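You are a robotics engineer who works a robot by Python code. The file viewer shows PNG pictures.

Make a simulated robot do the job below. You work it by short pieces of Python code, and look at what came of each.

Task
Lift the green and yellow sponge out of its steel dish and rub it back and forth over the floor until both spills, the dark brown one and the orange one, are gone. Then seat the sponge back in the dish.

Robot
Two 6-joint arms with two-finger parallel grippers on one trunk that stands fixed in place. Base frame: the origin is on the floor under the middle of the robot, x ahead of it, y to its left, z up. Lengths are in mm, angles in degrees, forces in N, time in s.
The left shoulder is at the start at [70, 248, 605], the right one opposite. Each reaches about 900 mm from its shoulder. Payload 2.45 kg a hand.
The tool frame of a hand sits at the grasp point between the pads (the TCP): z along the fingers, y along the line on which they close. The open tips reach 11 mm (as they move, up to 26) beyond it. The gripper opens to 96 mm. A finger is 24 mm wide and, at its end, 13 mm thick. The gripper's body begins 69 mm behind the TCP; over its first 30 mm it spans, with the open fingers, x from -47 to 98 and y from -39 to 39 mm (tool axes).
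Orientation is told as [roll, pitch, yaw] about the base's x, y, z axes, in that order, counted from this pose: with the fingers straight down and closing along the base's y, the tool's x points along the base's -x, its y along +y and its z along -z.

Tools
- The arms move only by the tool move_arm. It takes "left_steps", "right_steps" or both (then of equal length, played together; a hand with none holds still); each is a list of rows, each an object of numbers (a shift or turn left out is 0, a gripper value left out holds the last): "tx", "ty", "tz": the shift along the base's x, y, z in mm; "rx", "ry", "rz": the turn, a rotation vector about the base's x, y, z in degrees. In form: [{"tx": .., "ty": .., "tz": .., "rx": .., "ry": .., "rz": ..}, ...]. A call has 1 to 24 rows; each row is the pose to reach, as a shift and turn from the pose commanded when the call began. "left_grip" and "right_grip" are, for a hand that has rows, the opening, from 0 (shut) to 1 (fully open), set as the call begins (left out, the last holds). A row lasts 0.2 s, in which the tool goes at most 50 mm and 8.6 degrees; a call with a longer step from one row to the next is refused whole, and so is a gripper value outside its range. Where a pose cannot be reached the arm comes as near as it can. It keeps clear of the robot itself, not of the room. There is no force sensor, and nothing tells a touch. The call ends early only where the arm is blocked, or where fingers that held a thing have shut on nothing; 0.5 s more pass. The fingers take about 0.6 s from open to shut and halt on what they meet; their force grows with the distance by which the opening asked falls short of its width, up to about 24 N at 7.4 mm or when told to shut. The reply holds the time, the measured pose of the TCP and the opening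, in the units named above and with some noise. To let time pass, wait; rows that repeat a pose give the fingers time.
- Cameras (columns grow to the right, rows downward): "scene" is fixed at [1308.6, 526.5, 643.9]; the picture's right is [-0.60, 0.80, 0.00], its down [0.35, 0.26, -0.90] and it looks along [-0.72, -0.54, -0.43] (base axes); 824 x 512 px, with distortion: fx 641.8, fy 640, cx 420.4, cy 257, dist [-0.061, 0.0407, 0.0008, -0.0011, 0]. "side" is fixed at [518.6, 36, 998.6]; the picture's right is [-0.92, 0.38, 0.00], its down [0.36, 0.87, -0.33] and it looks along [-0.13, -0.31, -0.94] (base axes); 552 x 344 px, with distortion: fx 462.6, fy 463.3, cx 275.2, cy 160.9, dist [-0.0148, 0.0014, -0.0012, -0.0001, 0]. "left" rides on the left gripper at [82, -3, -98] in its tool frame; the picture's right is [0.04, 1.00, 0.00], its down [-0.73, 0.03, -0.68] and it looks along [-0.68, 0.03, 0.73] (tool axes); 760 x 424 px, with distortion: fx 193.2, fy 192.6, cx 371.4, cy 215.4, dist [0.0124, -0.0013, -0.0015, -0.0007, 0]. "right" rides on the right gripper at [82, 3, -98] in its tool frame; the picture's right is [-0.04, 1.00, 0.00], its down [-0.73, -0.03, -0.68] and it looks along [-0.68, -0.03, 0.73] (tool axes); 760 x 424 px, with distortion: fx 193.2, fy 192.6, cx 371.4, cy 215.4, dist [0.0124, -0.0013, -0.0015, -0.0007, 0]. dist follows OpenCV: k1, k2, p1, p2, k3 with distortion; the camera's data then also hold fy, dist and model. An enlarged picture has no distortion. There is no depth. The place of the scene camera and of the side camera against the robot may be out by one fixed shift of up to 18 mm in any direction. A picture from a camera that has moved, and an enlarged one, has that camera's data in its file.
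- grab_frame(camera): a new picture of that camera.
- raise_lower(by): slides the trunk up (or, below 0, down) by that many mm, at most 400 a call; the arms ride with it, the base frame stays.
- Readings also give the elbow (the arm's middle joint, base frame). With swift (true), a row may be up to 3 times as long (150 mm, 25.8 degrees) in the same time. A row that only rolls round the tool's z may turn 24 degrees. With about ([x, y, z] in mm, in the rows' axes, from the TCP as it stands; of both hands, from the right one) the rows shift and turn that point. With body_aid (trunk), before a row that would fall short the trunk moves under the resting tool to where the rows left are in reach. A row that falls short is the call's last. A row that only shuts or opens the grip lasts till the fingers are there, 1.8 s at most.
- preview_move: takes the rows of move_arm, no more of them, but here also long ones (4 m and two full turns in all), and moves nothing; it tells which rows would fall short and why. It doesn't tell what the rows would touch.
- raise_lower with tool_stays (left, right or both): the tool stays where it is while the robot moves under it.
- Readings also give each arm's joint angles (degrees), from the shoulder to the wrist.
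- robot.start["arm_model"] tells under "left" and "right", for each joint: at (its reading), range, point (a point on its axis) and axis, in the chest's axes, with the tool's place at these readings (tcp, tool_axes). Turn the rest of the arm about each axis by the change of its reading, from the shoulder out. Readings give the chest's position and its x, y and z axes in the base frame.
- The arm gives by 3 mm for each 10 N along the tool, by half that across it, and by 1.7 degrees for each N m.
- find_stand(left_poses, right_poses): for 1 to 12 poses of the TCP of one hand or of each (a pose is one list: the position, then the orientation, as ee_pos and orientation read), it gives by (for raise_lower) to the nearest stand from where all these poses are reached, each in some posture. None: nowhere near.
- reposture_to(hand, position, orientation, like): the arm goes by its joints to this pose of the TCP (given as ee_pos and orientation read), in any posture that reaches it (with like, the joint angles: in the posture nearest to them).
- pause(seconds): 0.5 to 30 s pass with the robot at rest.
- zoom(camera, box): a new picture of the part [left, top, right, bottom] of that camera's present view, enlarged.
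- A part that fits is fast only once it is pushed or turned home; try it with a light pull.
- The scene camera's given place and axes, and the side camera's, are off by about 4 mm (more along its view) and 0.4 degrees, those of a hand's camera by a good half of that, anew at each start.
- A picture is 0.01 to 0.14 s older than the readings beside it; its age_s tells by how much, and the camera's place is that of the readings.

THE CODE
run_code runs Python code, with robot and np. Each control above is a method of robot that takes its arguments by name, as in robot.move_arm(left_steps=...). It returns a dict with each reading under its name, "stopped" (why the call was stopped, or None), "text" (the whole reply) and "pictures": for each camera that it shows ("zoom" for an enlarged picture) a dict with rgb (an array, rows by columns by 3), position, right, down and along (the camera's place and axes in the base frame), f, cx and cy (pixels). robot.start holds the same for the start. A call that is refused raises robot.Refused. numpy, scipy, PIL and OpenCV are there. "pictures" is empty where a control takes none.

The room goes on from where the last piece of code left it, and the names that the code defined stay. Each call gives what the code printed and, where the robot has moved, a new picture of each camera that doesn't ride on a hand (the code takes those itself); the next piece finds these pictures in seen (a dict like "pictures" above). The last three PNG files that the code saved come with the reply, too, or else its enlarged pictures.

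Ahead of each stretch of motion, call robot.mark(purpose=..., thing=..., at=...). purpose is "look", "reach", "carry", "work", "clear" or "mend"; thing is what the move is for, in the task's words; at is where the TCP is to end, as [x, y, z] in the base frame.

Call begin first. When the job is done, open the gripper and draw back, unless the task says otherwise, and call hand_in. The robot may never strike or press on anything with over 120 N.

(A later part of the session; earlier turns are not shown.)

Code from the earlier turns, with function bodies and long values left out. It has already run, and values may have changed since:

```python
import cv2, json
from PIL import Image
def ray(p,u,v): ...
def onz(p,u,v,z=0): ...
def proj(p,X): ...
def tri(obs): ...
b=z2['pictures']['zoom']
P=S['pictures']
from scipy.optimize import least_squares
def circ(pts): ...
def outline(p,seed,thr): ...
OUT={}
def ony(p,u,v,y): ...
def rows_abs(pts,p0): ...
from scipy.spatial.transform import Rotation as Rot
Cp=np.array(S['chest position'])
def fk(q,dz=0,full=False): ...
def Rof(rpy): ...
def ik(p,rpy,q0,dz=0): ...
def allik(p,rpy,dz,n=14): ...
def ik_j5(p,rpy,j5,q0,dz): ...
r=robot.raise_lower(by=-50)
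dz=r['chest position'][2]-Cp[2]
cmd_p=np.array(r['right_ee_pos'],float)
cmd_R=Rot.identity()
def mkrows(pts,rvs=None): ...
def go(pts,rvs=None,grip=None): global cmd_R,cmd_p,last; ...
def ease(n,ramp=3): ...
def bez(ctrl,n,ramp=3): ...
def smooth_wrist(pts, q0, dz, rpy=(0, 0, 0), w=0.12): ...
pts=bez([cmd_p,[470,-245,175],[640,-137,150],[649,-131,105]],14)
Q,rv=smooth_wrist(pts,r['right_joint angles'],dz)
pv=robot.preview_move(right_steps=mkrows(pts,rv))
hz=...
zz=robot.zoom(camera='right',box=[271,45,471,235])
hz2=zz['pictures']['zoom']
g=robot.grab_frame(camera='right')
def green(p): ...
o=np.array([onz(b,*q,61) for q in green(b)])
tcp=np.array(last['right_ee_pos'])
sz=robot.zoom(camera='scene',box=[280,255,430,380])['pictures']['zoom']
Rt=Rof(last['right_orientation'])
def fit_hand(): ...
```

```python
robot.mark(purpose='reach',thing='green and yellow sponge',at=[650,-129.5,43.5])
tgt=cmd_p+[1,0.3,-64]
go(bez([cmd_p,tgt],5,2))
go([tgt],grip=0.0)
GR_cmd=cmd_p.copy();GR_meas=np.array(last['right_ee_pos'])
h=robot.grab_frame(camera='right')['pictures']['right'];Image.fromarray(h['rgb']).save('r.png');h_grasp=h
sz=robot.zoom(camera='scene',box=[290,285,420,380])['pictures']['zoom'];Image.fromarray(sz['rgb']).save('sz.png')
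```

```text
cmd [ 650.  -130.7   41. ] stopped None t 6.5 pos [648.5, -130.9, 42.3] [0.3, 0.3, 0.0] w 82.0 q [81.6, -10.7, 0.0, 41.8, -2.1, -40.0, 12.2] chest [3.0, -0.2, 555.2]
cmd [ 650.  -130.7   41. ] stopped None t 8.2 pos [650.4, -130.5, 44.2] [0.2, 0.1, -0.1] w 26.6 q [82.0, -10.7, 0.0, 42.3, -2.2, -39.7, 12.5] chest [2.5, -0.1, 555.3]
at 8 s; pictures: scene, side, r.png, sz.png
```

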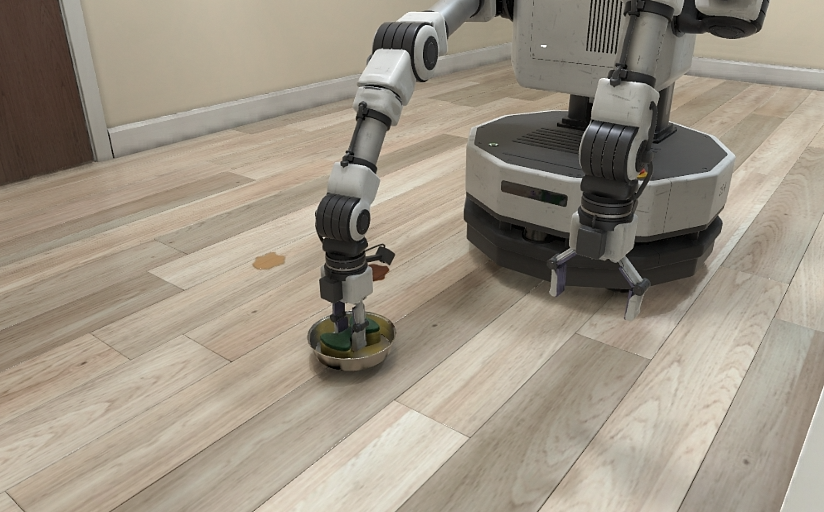

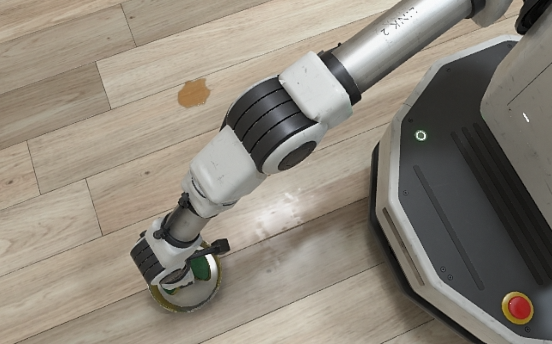

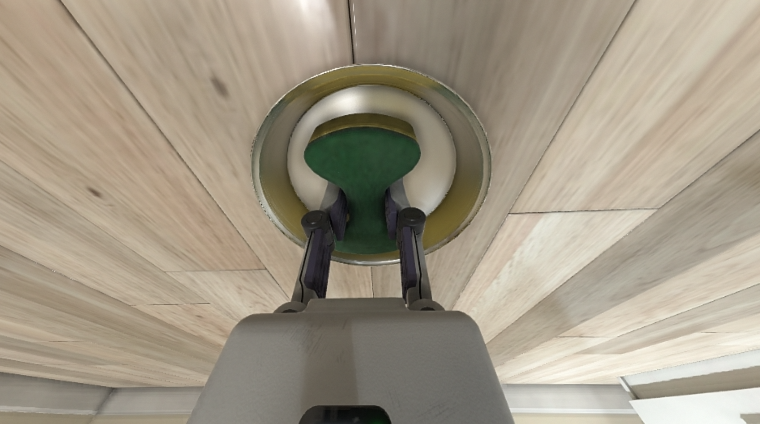

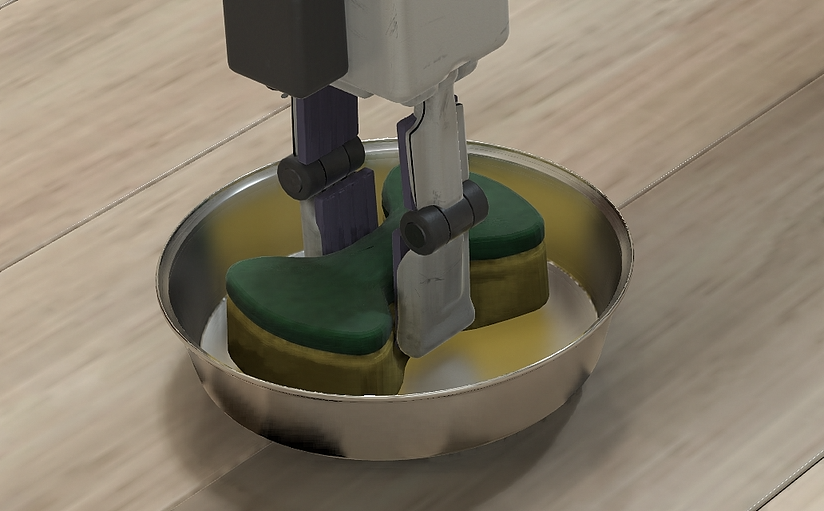

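```python
robot.mark(purpose='carry',thing='green and yellow sponge, to the dark brown spill',at=[403,-248,42])
pts=bez([cmd_p,cmd_p+[0,0,70],cmd_p+[5,0,105],[540,-195,115],[405,-248,105],[403,-248,40]],13)
Q,rv=smooth_wrist(pts,last['right_joint angles'],dz)
for p,q,v in zip(pts,Q,rv):print(p,q,v)
pv=robot.preview_move(right_steps=mkrows(pts,rv));print(pv['text'])
if pv['text'].startswith('every row'):
    go(pts,rv)
    h=robot.grab_frame(camera='right')['pictures']['right'];Image.fromarray(h['rgb']).save('r.png')
    u,v=proj(P['scene'],np.array(last['right_ee_pos'])+[0,10,21])[0]
    sz=robot.zoom(camera='scene',box=[int(u-80),int(v-40),int(u+57),int(v+45)])['pictures']['zoom'];Image.fromarray(sz['rgb']).save('sz.png')
```

```text
[ 650.  -130.7   48. ] [ 81.8 -10.8   0.   41.7  -2.3 -40.3  12.5] [ 0.  0. -0.]
[ 649.7 -131.    66.6] [ 85.5 -11.1   0.   46.6  -1.3 -39.   12.1] [0. 0. 0.]
[ 643.6 -134.9   95.7] [ 91.7 -11.4   0.   55.4   0.6 -36.2  10.9] [0. 0. 0.]
[ 618.8 -148.6  114.6] [ 97.9 -11.1   0.   67.9   3.  -29.9   8.3] [-0. -0. -0.]
[ 587.9 -164.4  118.4] [101.5 -10.3   0.   78.2   5.2 -23.2   5.3] [ 0. -0.  0.]
[ 556.7 -179.9  116.5] [103.5  -9.3   0.   86.6   7.5 -16.9   1.9] [-0.  0. -0.]
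[ 525.4 -194.8  111.7] [104.5  -8.2   0.   93.7   9.7 -10.8  -1.6] [-0.2  0.  -0. ]
[ 494.3 -209.2  104.6] [104.5  -7.    0.   99.7   9.   -5.   -2.1] [-1.   0.2 -0. ]
[ 463.7 -222.9   95. ] [103.6  -5.5   0.  105.    3.1   1.3   2.2] [-1.4  0.  -0. ]
[ 434.1 -235.6   81.4] [101.6  -2.8   0.  109.   -0.6   7.4   3.4] [-0.5 -0.  -0. ]
[ 411.9 -244.7   63.3] [ 98.6  -0.8   0.  110.5  -0.5  11.9   1.3] [-0. -0. -0.]
[ 403.9 -247.7   46.9] [ 95.9  -0.2   0.  109.4  -0.2  13.5   0.4] [0. 0. 0.]
[ 403. -248.   40.] [ 94.9  -0.2   0.  108.5  -0.1  13.7   0.2] [ 0. -0.  0.]
every row is in reach
cmd [ 403. -248.   40.] stopped None t 11.4 pos [401.8, -248.4, 41.1] [-0.1, 0.3, -0.2] w 23.1 q [95.3, -0.1, 0.0, 109.3, 0.4, 13.9, -0.1] chest [2.7, -0.4, 555.2]
at 11 s; pictures: scene, side, r.png, sz.png
```

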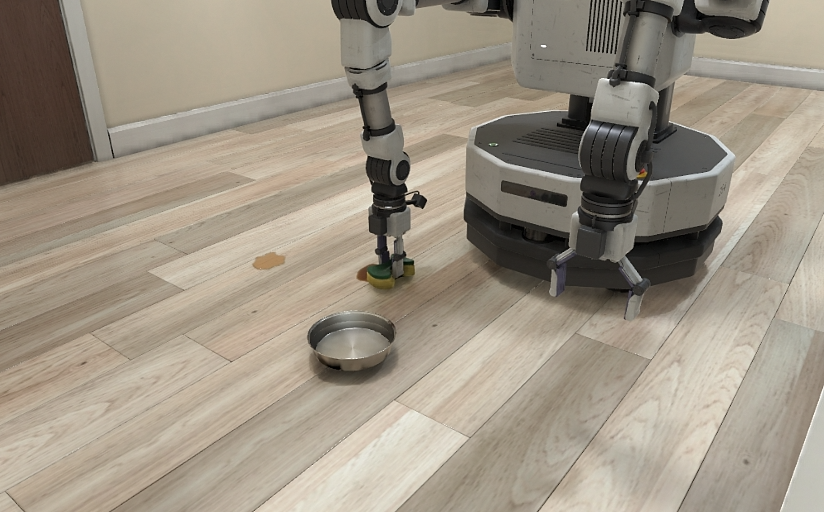

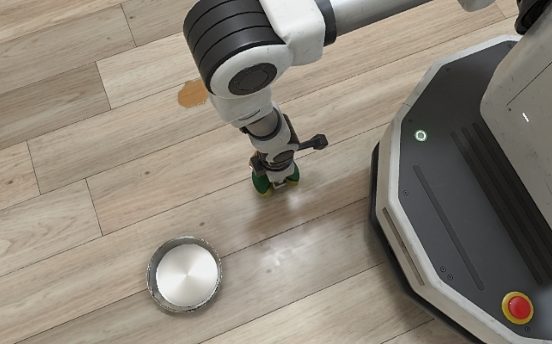

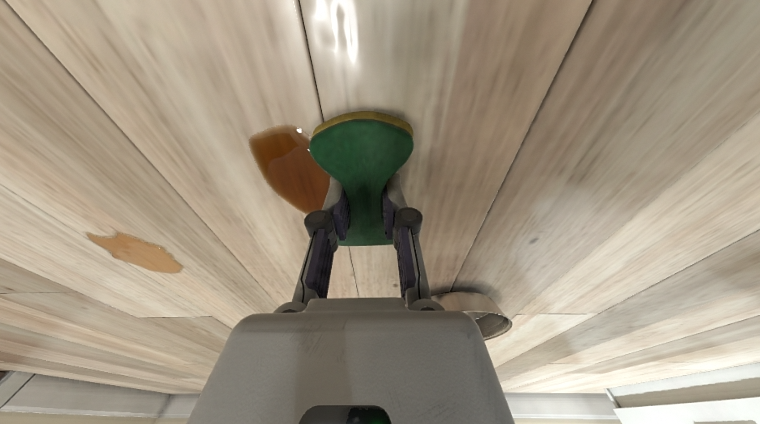

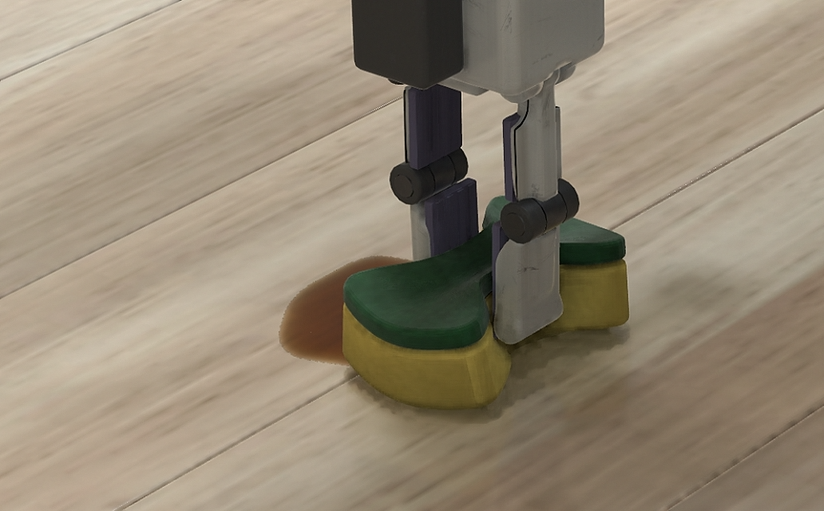

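```python
tcp=np.array(last['right_ee_pos'])
hz3=robot.zoom(camera='right',box=[220,90,460,260])['pictures']['zoom']
im=hz3['rgb'].copy()
for uv in proj(hz3,OUT['brown'][::6]): cv2.circle(im,(int(uv[0]),int(uv[1])),1,(0,0,255),-1)
Image.fromarray(im).save('rz.png')
sd=robot.zoom(camera='side',box=[230,145,322,202])['pictures']['zoom'];Image.fromarray(cv2.resize(sd['rgb'],None,fx=1.5,fy=1.5)).save('sd.png')
im=sz['rgb'].copy()
for uv in proj(sz,OUT['brown'][::6]+[3,10,21]): cv2.circle(im,(int(uv[0]),int(uv[1])),1,(0,0,255),-1)
for z in (0,5,10,15,20):
    uv=proj(sz,[tcp[0]+3+12,tcp[1]+10+22,z+21])[0];cv2.circle(im,(int(uv[0]),int(uv[1])),2,(255,0,0),-1)
Image.fromarray(im).save('sz.png')
```

```text
at 11 s; pictures: rz.png, sd.png, sz.png
```

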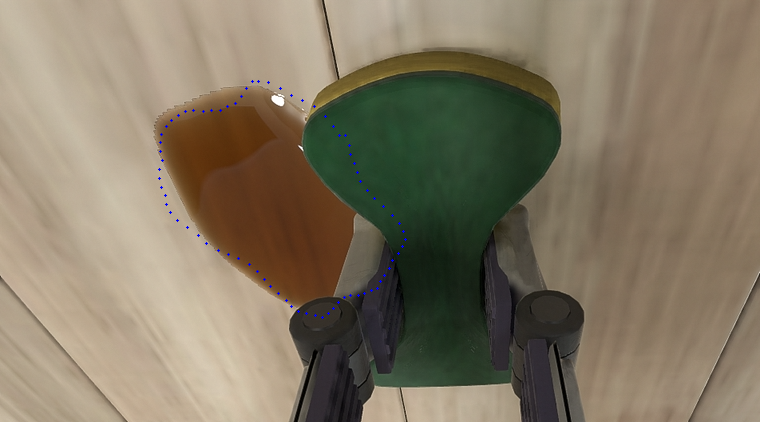

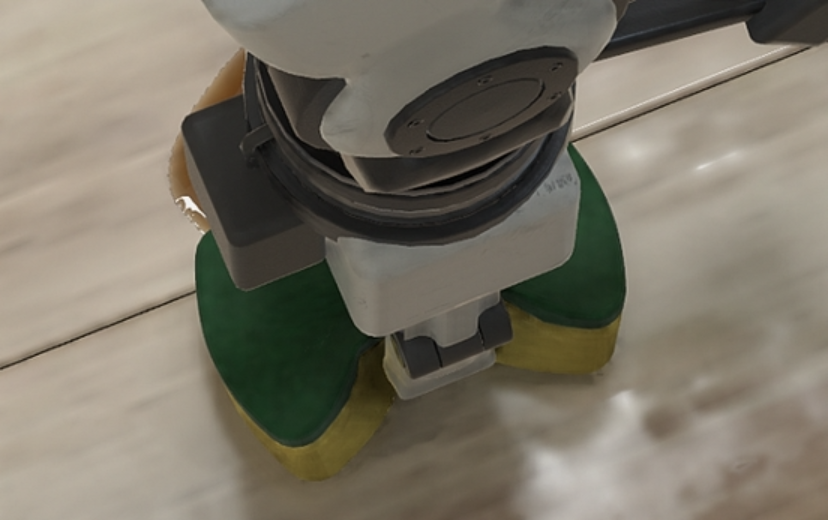

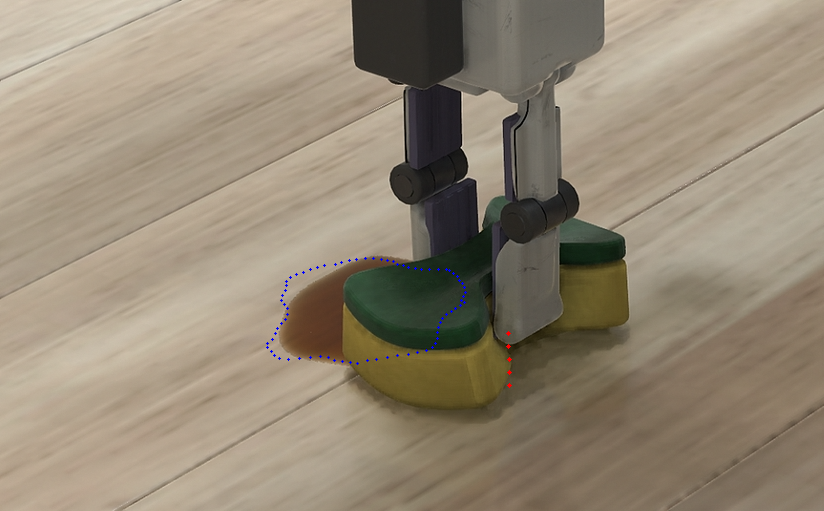

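```python
for (u,v),(s,t) in [((484,407),(315,480)),((622,325),(603,371)),((512,344),(403,399)),((470,348),(298,446)),((620,259),(610,325))]:
    X,e=tri([(sz,u,v),(sd,s/1.5,t/1.5)]);print(X-[3,10,21],e)
# floor seam as height reference
for z in (19,21,23):
    print(z,[onz(sz,*q,z) for q in [(120,510),(350,377),(640,214)]],[onz(sd,s/1.5,t/1.5,z) for s,t in [(0,368),(190,293),(580,139)]])
dsh=robot.zoom(camera='scene',box=[290,295,415,385])['pictures']['zoom']
dsh2=robot.zoom(camera='side',box=[130,225,240,325])['pictures']['zoom']
```

```text
[ 436.3 -220.5    3.4] [1.0329032081894292, 1.0329032081893412]
[ 361.5 -219.2    4. ] [0.6352878066290049, 0.6352878066289842]
[ 410.3 -228.8   13.8] [0.5668604978342375, 0.5668604978344106]
[ 438.7 -224.1   25.7] [1.0551059016004178, 1.0551059016004152]
[ 358.9 -222.6   27.9] [1.1416339003503102, 1.1416339003501905]
19 [array([ 556.2, -265.3,   19. ]), array([ 442.6, -266.5,   19. ]), array([ 279.3, -265.9,   19. ])] [array([ 500.1, -268.6,   19. ]), array([ 450. , -268.7,   19. ]), array([ 345.1, -268.8,   19. ])]
21 [array([ 558.6, -262.8,   21. ]), array([ 445.4, -264. ,   21. ]), array([ 282.6, -263.3,   21. ])] [array([ 500.1, -268. ,   21. ]), array([ 450.1, -268.1,   21. ]), array([ 345.5, -268.2,   21. ])]
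23 [array([ 561. , -260.3,   23. ]), array([ 448.1, -261.5,   23. ]), array([ 285.9, -260.8,   23. ])] [array([ 500.2, -267.4,   23. ]), array([ 450.3, -267.4,   23. ]), array([ 345.8, -267.6,   23. ])]
at 11 s; pictures: 042_zoom.png, 043_zoom.png
```

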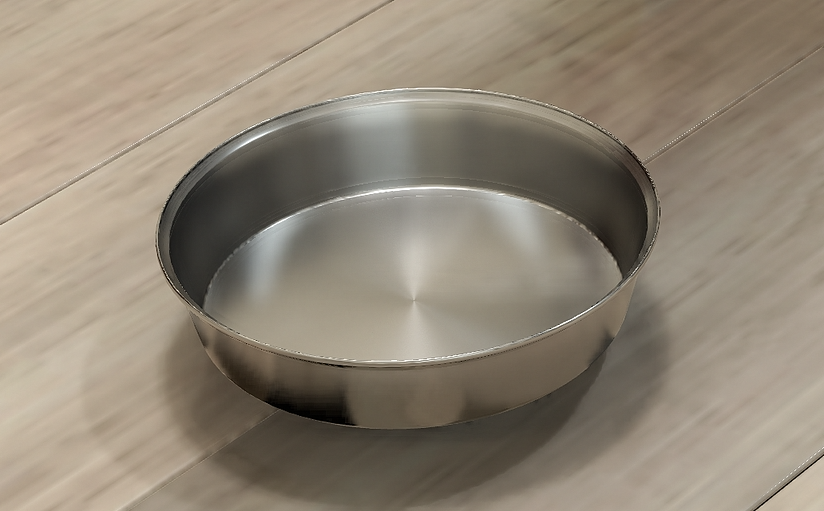

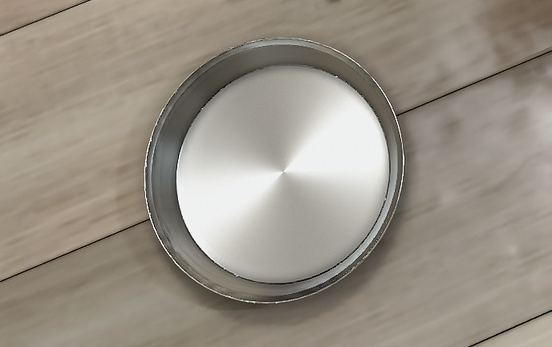

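```python
def strokes(start,ends,n=4):
    pts=[];p=np.array(start,float)
    for e in ends:
        e=np.array(e,float)
        for k in range(1,n+1):
            s=k/n;s=.5*s+.5*(1-np.cos(np.pi*s))/2
            pts.append(p+(e-p)*s)
        p=e
    return pts
def look(center,hbox=None,w=85):
    global h,sz,sd
    h=robot.grab_frame(camera='right')['pictures']['right'];Image.fromarray(h['rgb']).save('r.png')
    u,v=proj(P['scene'],np.array(center)+[3,10,21])[0]
    sz=robot.zoom(camera='scene',box=[int(u-w),int(v-w*.7),int(u+w),int(v+w*.54)])['pictures']['zoom'];Image.fromarray(sz['rgb']).save('sz.png')
    u,v=proj(P['side'],np.array(center)+[3,10,21])[0]
    sd=robot.zoom(camera='side',box=[int(u-w),int(v-w*.62),int(u+w),int(v+w*.62)])['pictures']['zoom'];Image.fromarray(sd['rgb']).save('sd.png')
ZW=31
robot.mark(purpose='work',thing='dark brown spill',at=[402,-362,32])
st=[403,-250,ZW]
pts=[st]+strokes(st,[[403,-358,ZW],[411,-248,ZW],[403,-360,ZW],[393,-248,ZW],[402,-362,ZW]])
go(pts)
look([402,-305,0])
```

```text
cmd [ 402. -362.   31.] stopped None t 16.1 pos [402.6, -361.8, 33.3] [0.3, 0.1, -0.1] w 23.1 q [94.9, 20.8, 0.0, 105.0, 7.7, 10.6, -28.2] chest [2.5, -0.6, 555.2]
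at 16 s; pictures: scene, side, r.png, sz.png, sd.png
```

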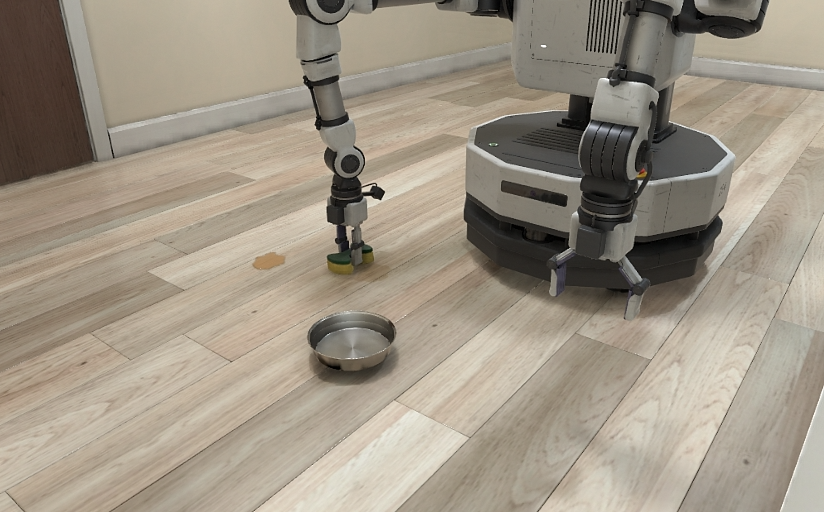

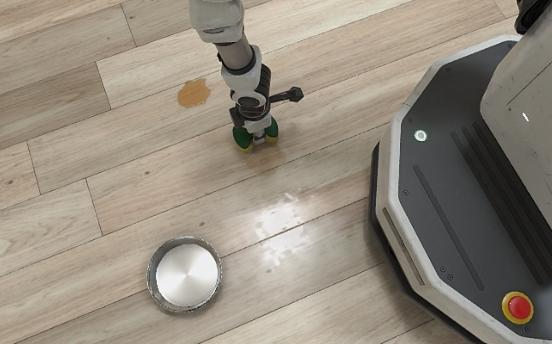

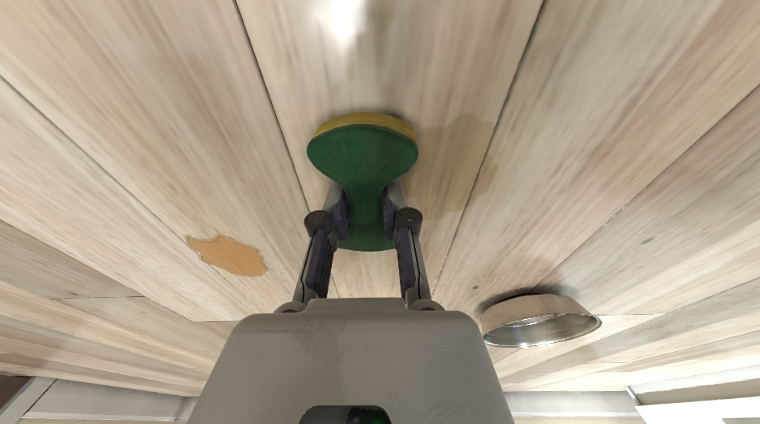

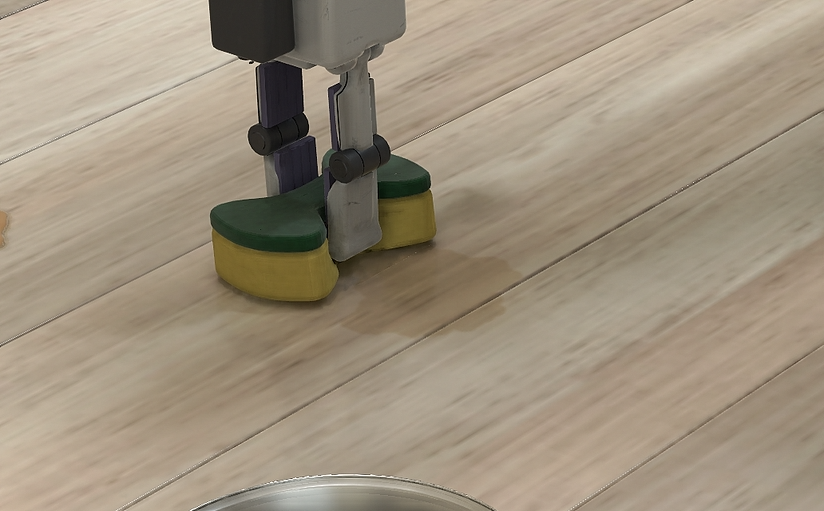

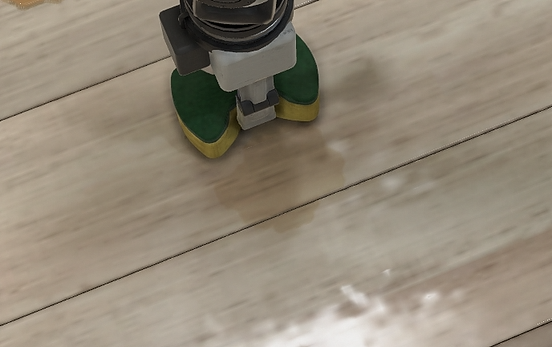

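```python
hist=[(h,sz,sd)]
ZW=29
robot.mark(purpose='work',thing='dark brown spill',at=[402,-362,31])
pts=strokes(cmd_p,[[410,-250,ZW],[410,-358,ZW],[402,-250,ZW],[393,-358,ZW],[393,-250,ZW],[402,-362,ZW]])
go(pts)
look([402,-305,0]);hist.append((h,sz,sd))
```

```text
cmd [ 402. -362.   29.] stopped None t 21.3 pos [401.5, -361.2, 31.8] [0.5, 0.1, 0.0] w 23.5 q [94.5, 20.4, 0.0, 104.9, 6.0, 10.6, -26.3] chest [2.4, -0.4, 555.3]
at 21 s; pictures: scene, side, r.png, sz.png, sd.png
```

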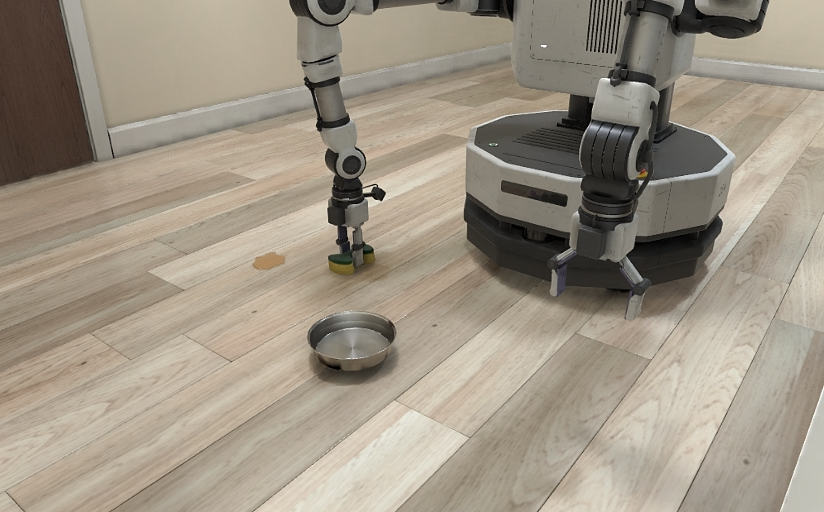

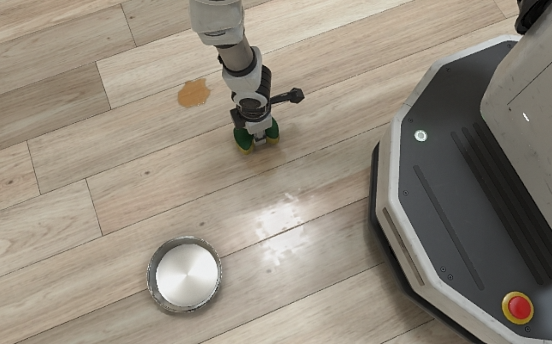

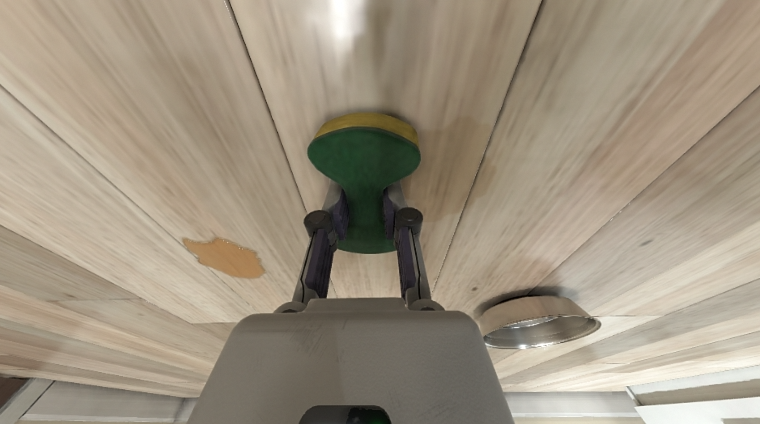

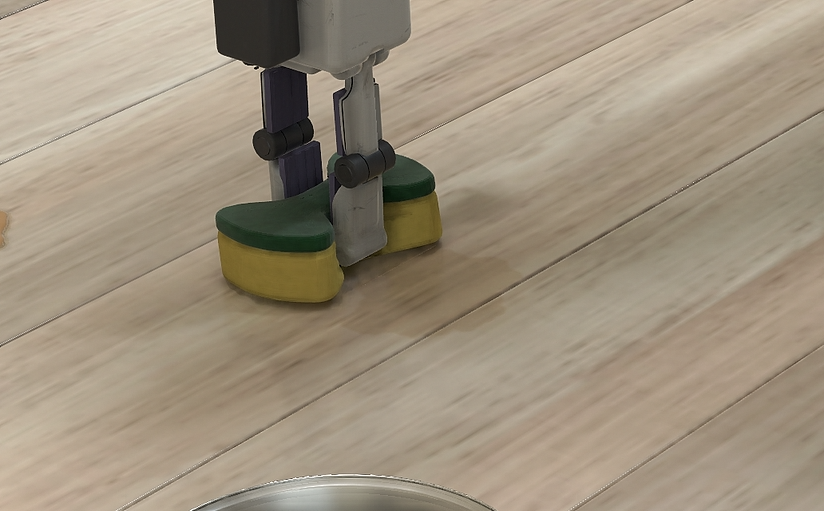

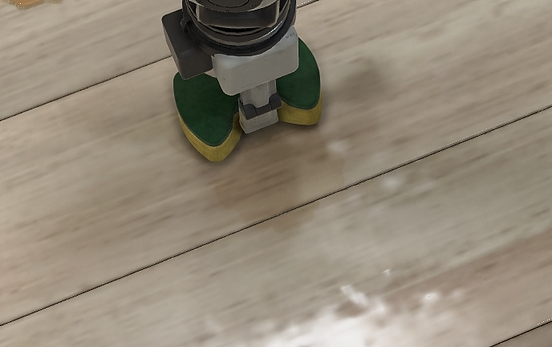

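```python
def rect(p,c,off=(0,0,0),half=100,res=2):
    g=np.arange(-half,half,1/res)
    Y,X=np.meshgrid(c[1]+g,c[0]+g)   # rows: x, cols: y
    W=np.stack([X.ravel(),Y.ravel(),np.zeros(X.size)],1)+off
    uv=proj(p,W).astype(np.float32).reshape(*X.shape,2)
    return cv2.remap(p['rgb'],uv[...,0],uv[...,1],cv2.INTER_LINEAR)
def chroma(im):
    f=cv2.GaussianBlur(im.astype(np.float32)+1,(0,0),1.5);return np.log(f[...,0]/f[...,2])
def cmap(c,lo,hi): return cv2.applyColorMap((np.clip((c-lo)/(hi-lo),0,1)*255).astype(np.uint8),cv2.COLORMAP_VIRIDIS)[...,::-1]
OS=(3,11,21);OD=(3,9,21)
def panel(t,c):
    row=[]
    for p,off in zip(t,((0,0,0),OS,OD)):
        ch=chroma(rect(p,c,off));m=np.median(ch);row.append(cmap(ch,m-.08,m+.3))
    return np.hstack(row)
def level(t,c,nm):
    m=np.zeros((400,400),np.uint8);o=OUT[nm]
    cv2.fillPoly(m,[np.stack([(o[:,1]-c[1]+100)*2,(o[:,0]-c[0]+100)*2],1).astype(np.int32)],1)
    k=lambda r:cv2.getStructuringElement(cv2.MORPH_ELLIPSE,(2*r+1,2*r+1))
    inn=(cv2.erode(m,k(7))>0)&~(cv2.erode(m,k(22))>0);out=(cv2.dilate(m,k(22))>0)&~(cv2.dilate(m,k(7))>0)
    vis=np.zeros_like(inn);
    if cmd_p[1]<c[1]: vis[:,200:]=1
    else: vis[:,:200]=1
    return [round(float(np.median(ch[inn&vis])-np.median(ch[out&vis])),3) for ch in (chroma(rect(p,c,off)) for p,off in zip(t,((0,0,0),OS,OD)))]
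CB=(402,-305)
Image.fromarray(np.vstack([panel(t,CB) for t in hist])).save('pan.png')
for t in hist: print(level(t,CB,'brown'))
```

```text
[0.136, 0.113, 0.133]
[0.109, 0.089, 0.112]
at 21 s; pictures: pan.png
```

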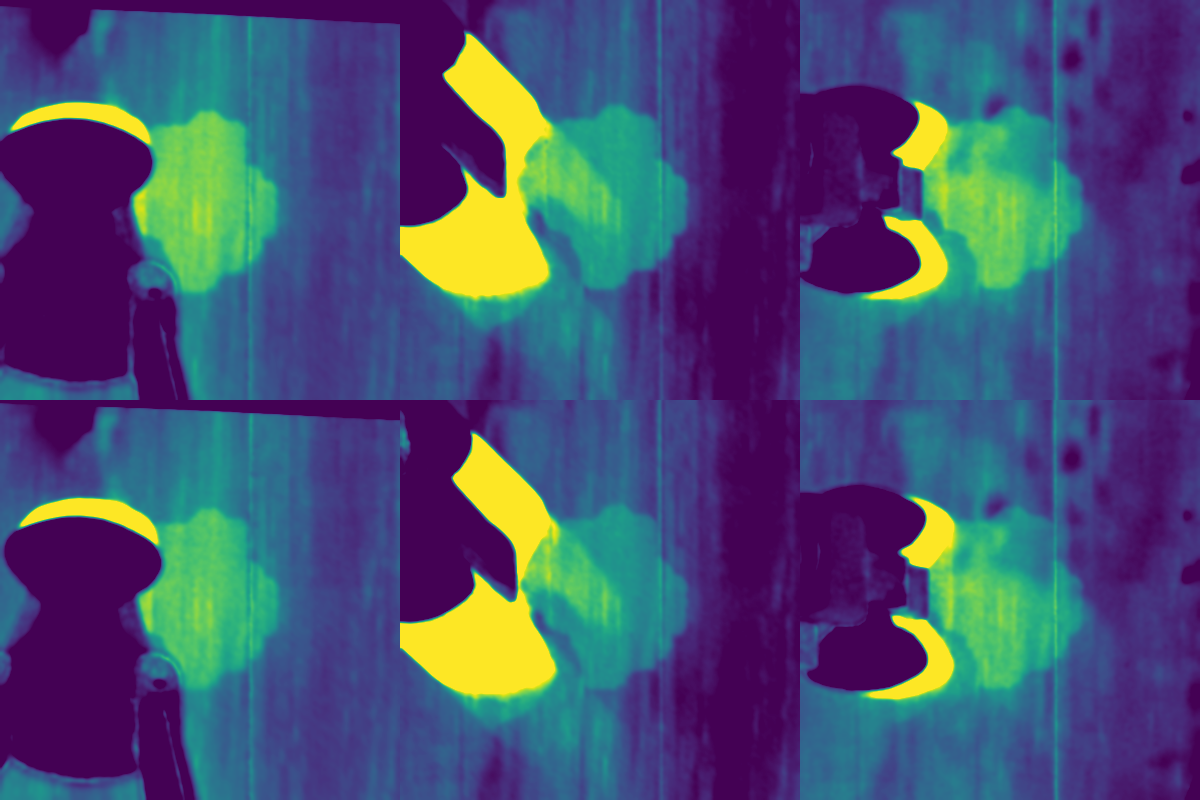

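```python
ZW=26
robot.mark(purpose='work',thing='dark brown spill',at=[402,-360,29])
pts=strokes(cmd_p,[[408,-254,ZW],[412,-352,ZW],[408,-254,ZW],[402,-352,ZW],[395,-254,ZW],[391,-352,ZW],[395,-254,ZW],[402,-360,ZW]],3)
go(pts)
look([402,-305,0]);hist.append((h,sz,sd))
Image.fromarray(np.vstack([panel(t,CB) for t in hist[-2:]])).save('pan.png')
print(level(hist[-1],CB,'brown'))
```

```text
cmd [ 402. -360.   26.] stopped None t 26.6 pos [399.9, -358.0, 31.5] [0.5, 0.1, 0.0] w 23.5 q [94.4, 20.1, 0.0, 105.1, 5.4, 11.0, -25.4] chest [2.4, -0.3, 555.3]
[0.082, 0.066, 0.094]
at 27 s; pictures: scene, side, sz.png, sd.png, pan.png
```

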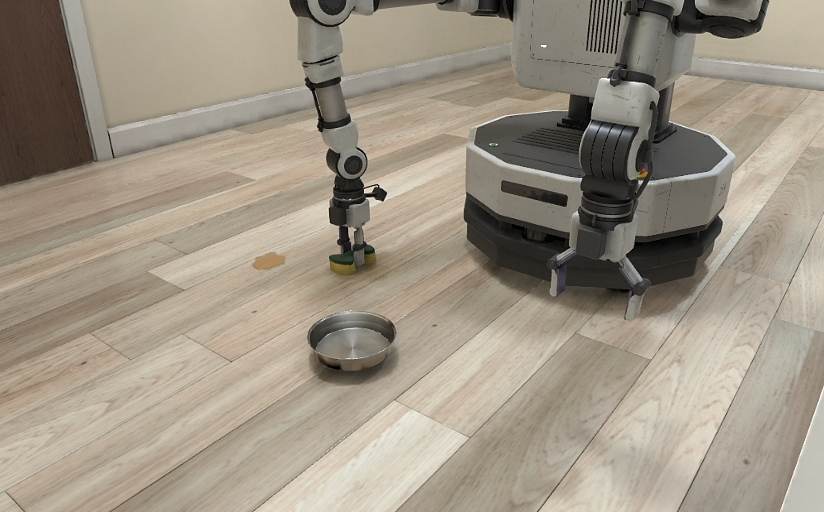

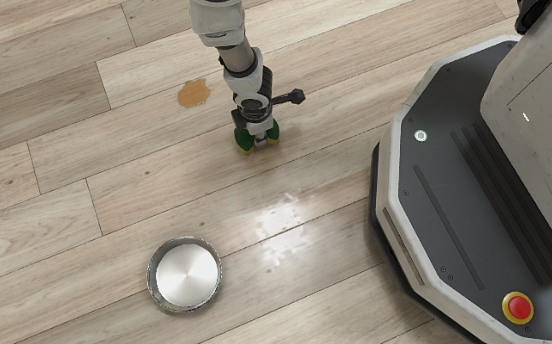

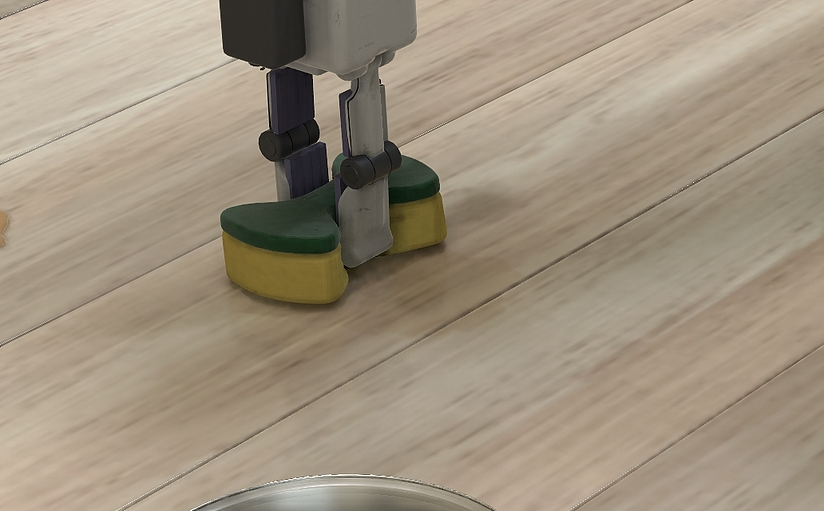

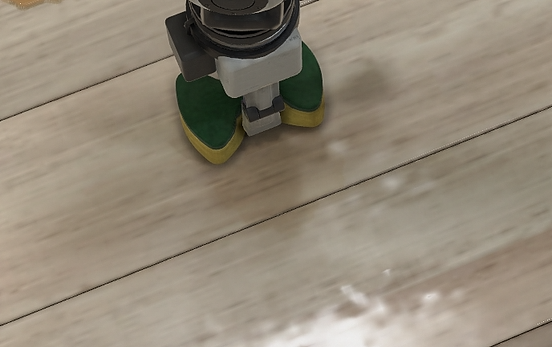

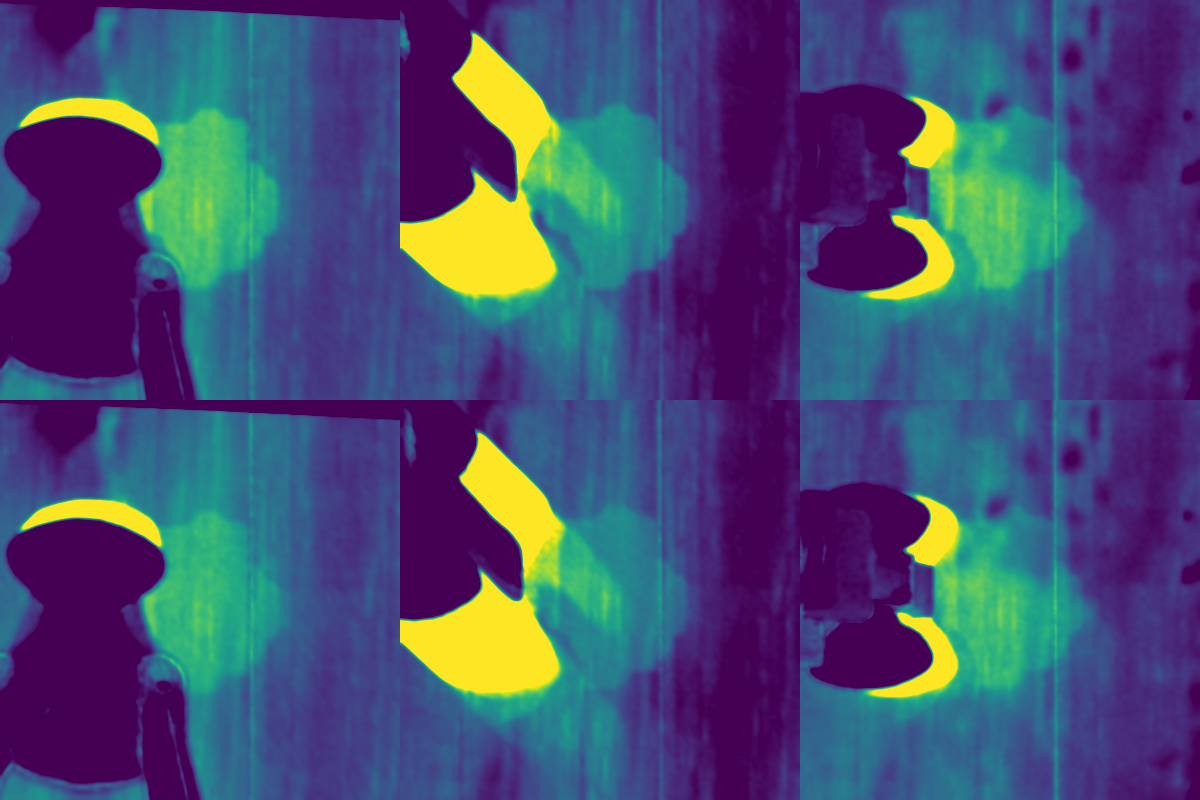

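```python
r=robot.pause(seconds=3);print(r['time_s'],r['right_ee_pos'])
look([402,-305,0]);hist.append((h,sz,sd))
Image.fromarray(np.vstack([panel(t,CB) for t in hist[-2:]])).save('pan.png')
print(level(hist[-1],CB,'brown'))
```

```text
29.6 [399.6, -358.0, 31.4]
[0.069, 0.06, 0.085]
at 30 s; pictures: scene, side, sz.png, sd.png, pan.png
```

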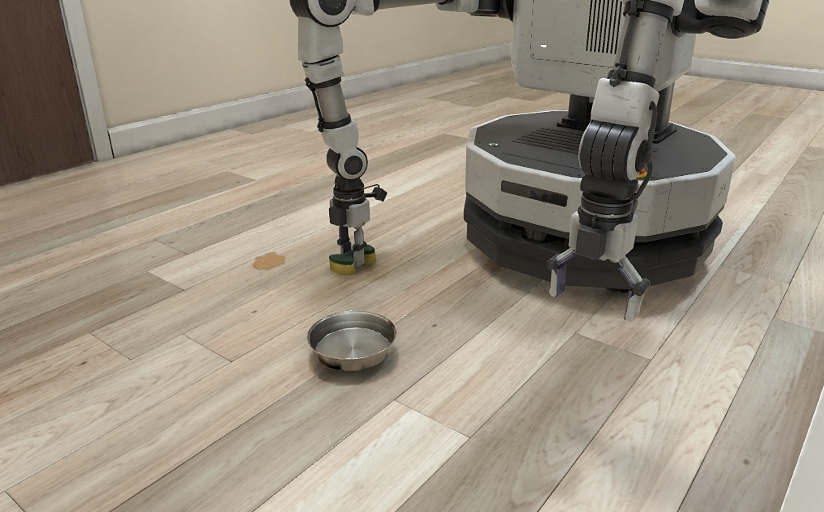

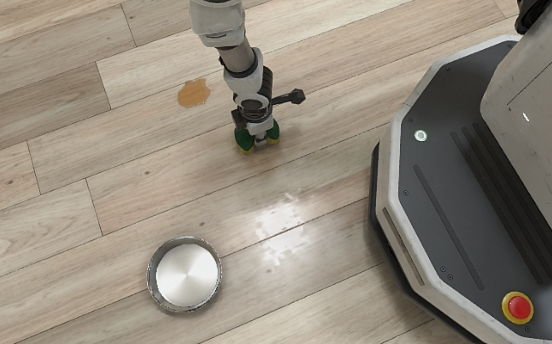

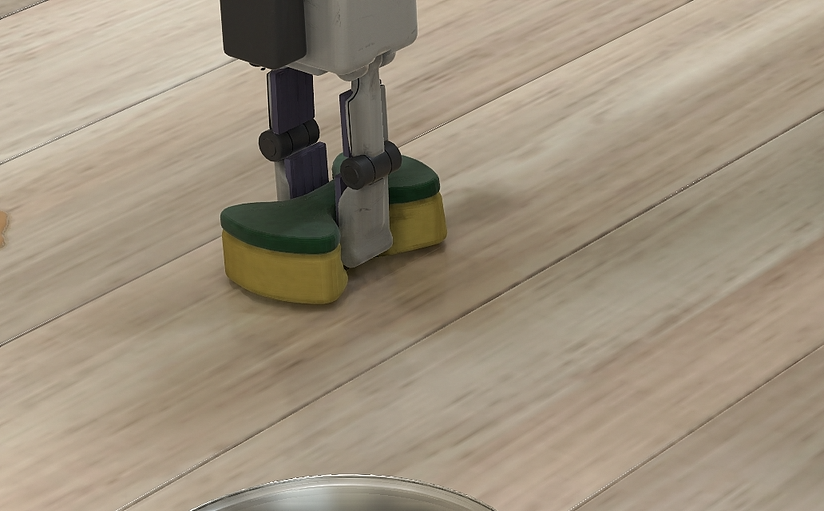

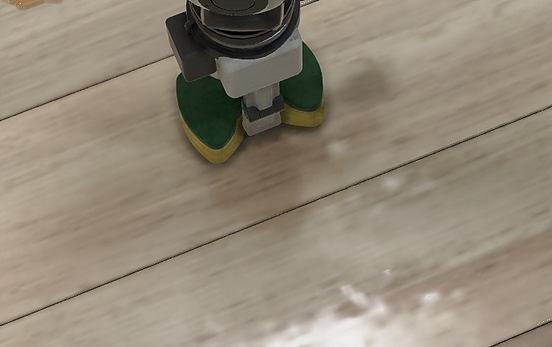

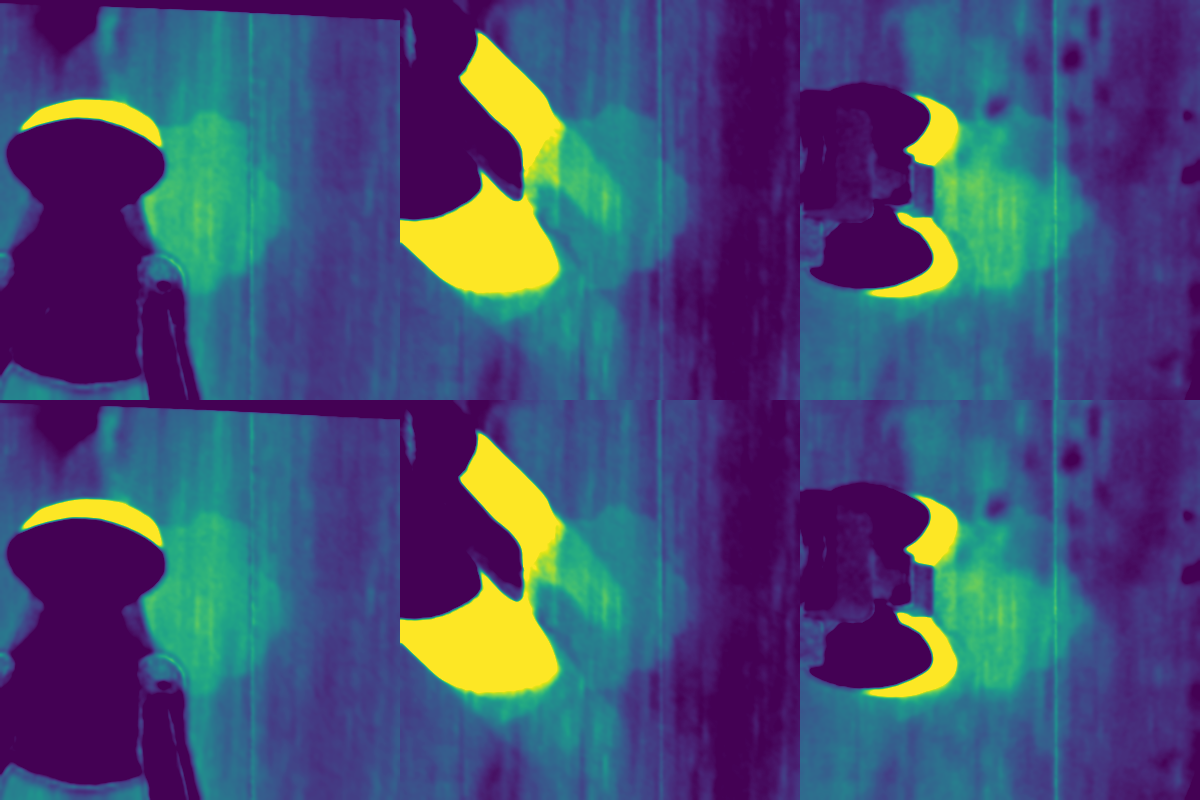

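```python
ZW=29
pts=bez([cmd_p,cmd_p+[0,0,40],[497,-470,ZW+40],[498,-472,ZW]],7,2)
Q,rv=smooth_wrist(pts,last['right_joint angles'],dz)
for p,q,v in zip(pts,Q,rv):print(p,q,v)
pts2=strokes(pts[-1],[[498,-578,ZW],[506,-472,ZW],[504,-578,ZW],[491,-472,ZW],[492,-578,ZW],[498,-466,ZW]])
pv=robot.preview_move(right_steps=mkrows(list(pts)+pts2[:16],list(rv)+[np.zeros(3)]*16));print(pv['text'])
CO=(498,-524)
if pv['text'].startswith('every row'):
    robot.mark(purpose='carry',thing='green and yellow sponge, to the orange spill',at=[498,-472,32])
    go(pts,rv)
    if last['stopped'] is None:
        robot.mark(purpose='work',thing='orange spill',at=[498,-466,32])
        go(pts2)
    look([498,-524,0]);histo=[(h,sz,sd)]
```

```text
[ 403.9 -362.2   35.3] [ 94.7  20.3   0.  104.5   9.   10.2 -29. ] [ 0. -0.  0.]
[ 418.  -378.6   49.6] [ 97.3  23.7   0.  103.7  11.9   7.7 -35.4] [ 1. -1.  0.]
[ 439.  -402.9   56.5] [ 98.5  27.8   0.   99.3   2.9   2.  -30.4] [ 3.3 -2.   0. ]
[ 460.5 -427.8   57.1] [ 98.   28.6   0.   92.2 -12.9  -6.1 -15.5] [ 2.7 -0.1 -0. ]
[ 481.5 -452.4   51.6] [ 96.   28.5   0.   85.5 -13.2 -10.3 -15.4] [ 0.6 -0.  -0. ]
[ 495.9 -469.4   38.1] [ 92.7  28.1   0.   78.8  -6.  -13.6 -22.2] [-0.2  0.   0. ]
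[ 498. -472.   29.] [ 90.9  27.8   0.   76.4  -1.6 -14.3 -26.2] [-0. -0. -0.]
right hand would fall short: row 4, 5, 6, 7, 8, 9, 10, 11, 12, 13, 14, 15, 16, 17, 18, 19, 20, 21, 22, 23 (row 4: the arm can't take that pose from this posture; short by 29.0 mm and 2.0 degrees; another posture of the arm reaches the last pose; with body_aid the robot looks for a place from which the rows are in reach)
at 30 s; pictures: scene, side
```

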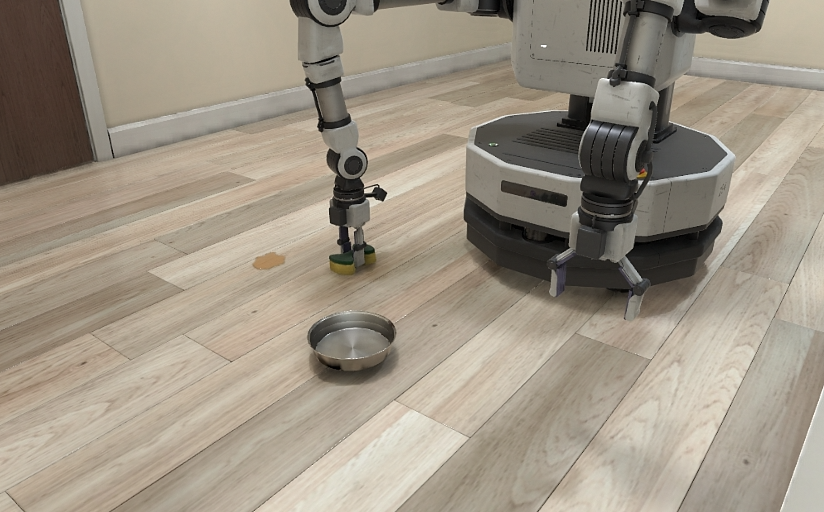

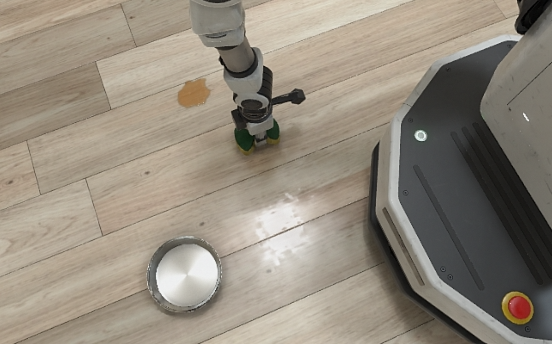

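```python
ax=np.array([0.89,-0.46,0]);wt=np.array([0,.5,1,1,.5,0,0])
ok=[]
for d in np.arange(-1.6,1.61,0.2):
    rv2=[v+ax*d*w for v,w in zip(rv,wt)]
    t=robot.preview_move(right_steps=mkrows(list(pts)+pts2[:16],rv2+[np.zeros(3)]*16))['text']
    print(round(d,1),t[:45])
    if t.startswith('every'): ok.append(d)
```

```text
-1.6 right hand would fall short: row 4, 5, 6, 7, 
-1.4 right hand would fall short: row 4, 5, 6, 7, 
-1.2 right hand would fall short: row 4, 5, 6, 7, 
-1.0 right hand would fall short: row 4, 5, 6, 7, 
-0.8 right hand would fall short: row 4, 5, 6, 7, 
-0.6 right hand would fall short: row 4, 5, 6, 7, 
-0.4 right hand would fall short: row 4, 5, 6, 7, 
-0.2 right hand would fall short: row 4, 5, 6, 7, 
-0.0 right hand would fall short: row 4, 5, 6, 7, 
0.2 right hand would fall short: row 4, 5, 6, 7, 
0.4 every row is in reach
0.6 every row is in reach
0.8 every row is in reach
1.0 every row is in reach
1.2 every row is in reach
1.4 right hand would fall short: row 4, 5, 6, 7 (
1.6 right hand would fall short: row 4, 5 (row 4:
at 30 s; pictures: scene, side
```

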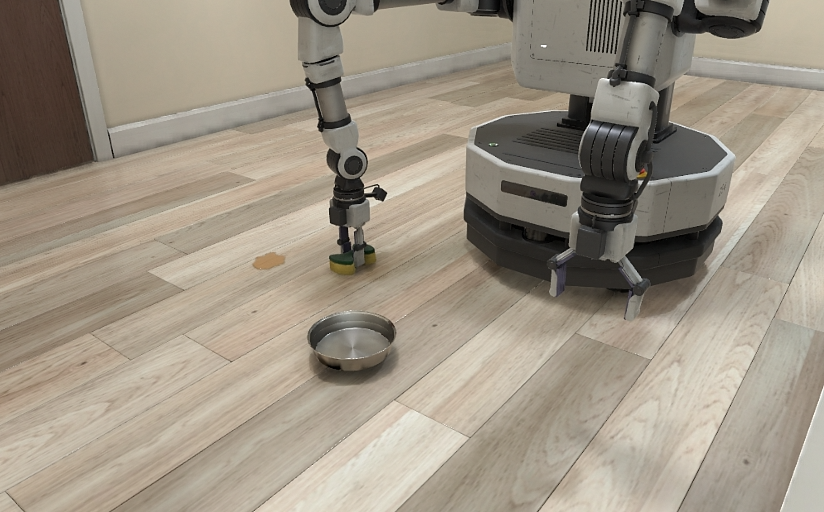

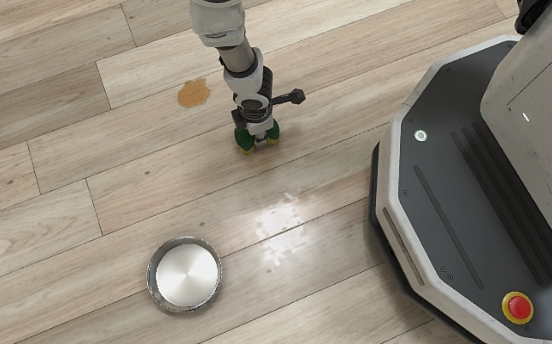

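```python
rv2=[v+ax*0.7*w for v,w in zip(rv,wt)]
robot.mark(purpose='carry',thing='green and yellow sponge, to the orange spill',at=[498,-472,32])
go(pts,rv2)
if last['stopped'] is None and np.linalg.norm(np.array(last['right_ee_pos'])-cmd_p)<6 and abs(last['right_joint angles'][4])<40:
    robot.mark(purpose='work',thing='orange spill',at=[498,-466,32])
    go(pts2)
look([498,-524,0]);histo=[(h,sz,sd)]
```

```text
cmd [ 498. -472.   29.] stopped None t 31.4 pos [497.7, -472.9, 32.4] [0.3, 0.3, 0.1] w 23.5 q [92.1, 28.3, 0.0, 77.6, -3.5, -14.5, -24.9] chest [2.4, -0.6, 555.4]
cmd [ 498. -466.   29.] stopped None t 36.7 pos [499.8, -469.1, 32.2] [-0.4, 0.1, 0.2] w 23.2 q [92.1, 27.8, 0.0, 78.2, -5.5, -13.4, -22.5] chest [1.7, 0.6, 554.1]
at 37 s; pictures: scene, side, r.png, sz.png, sd.png
```

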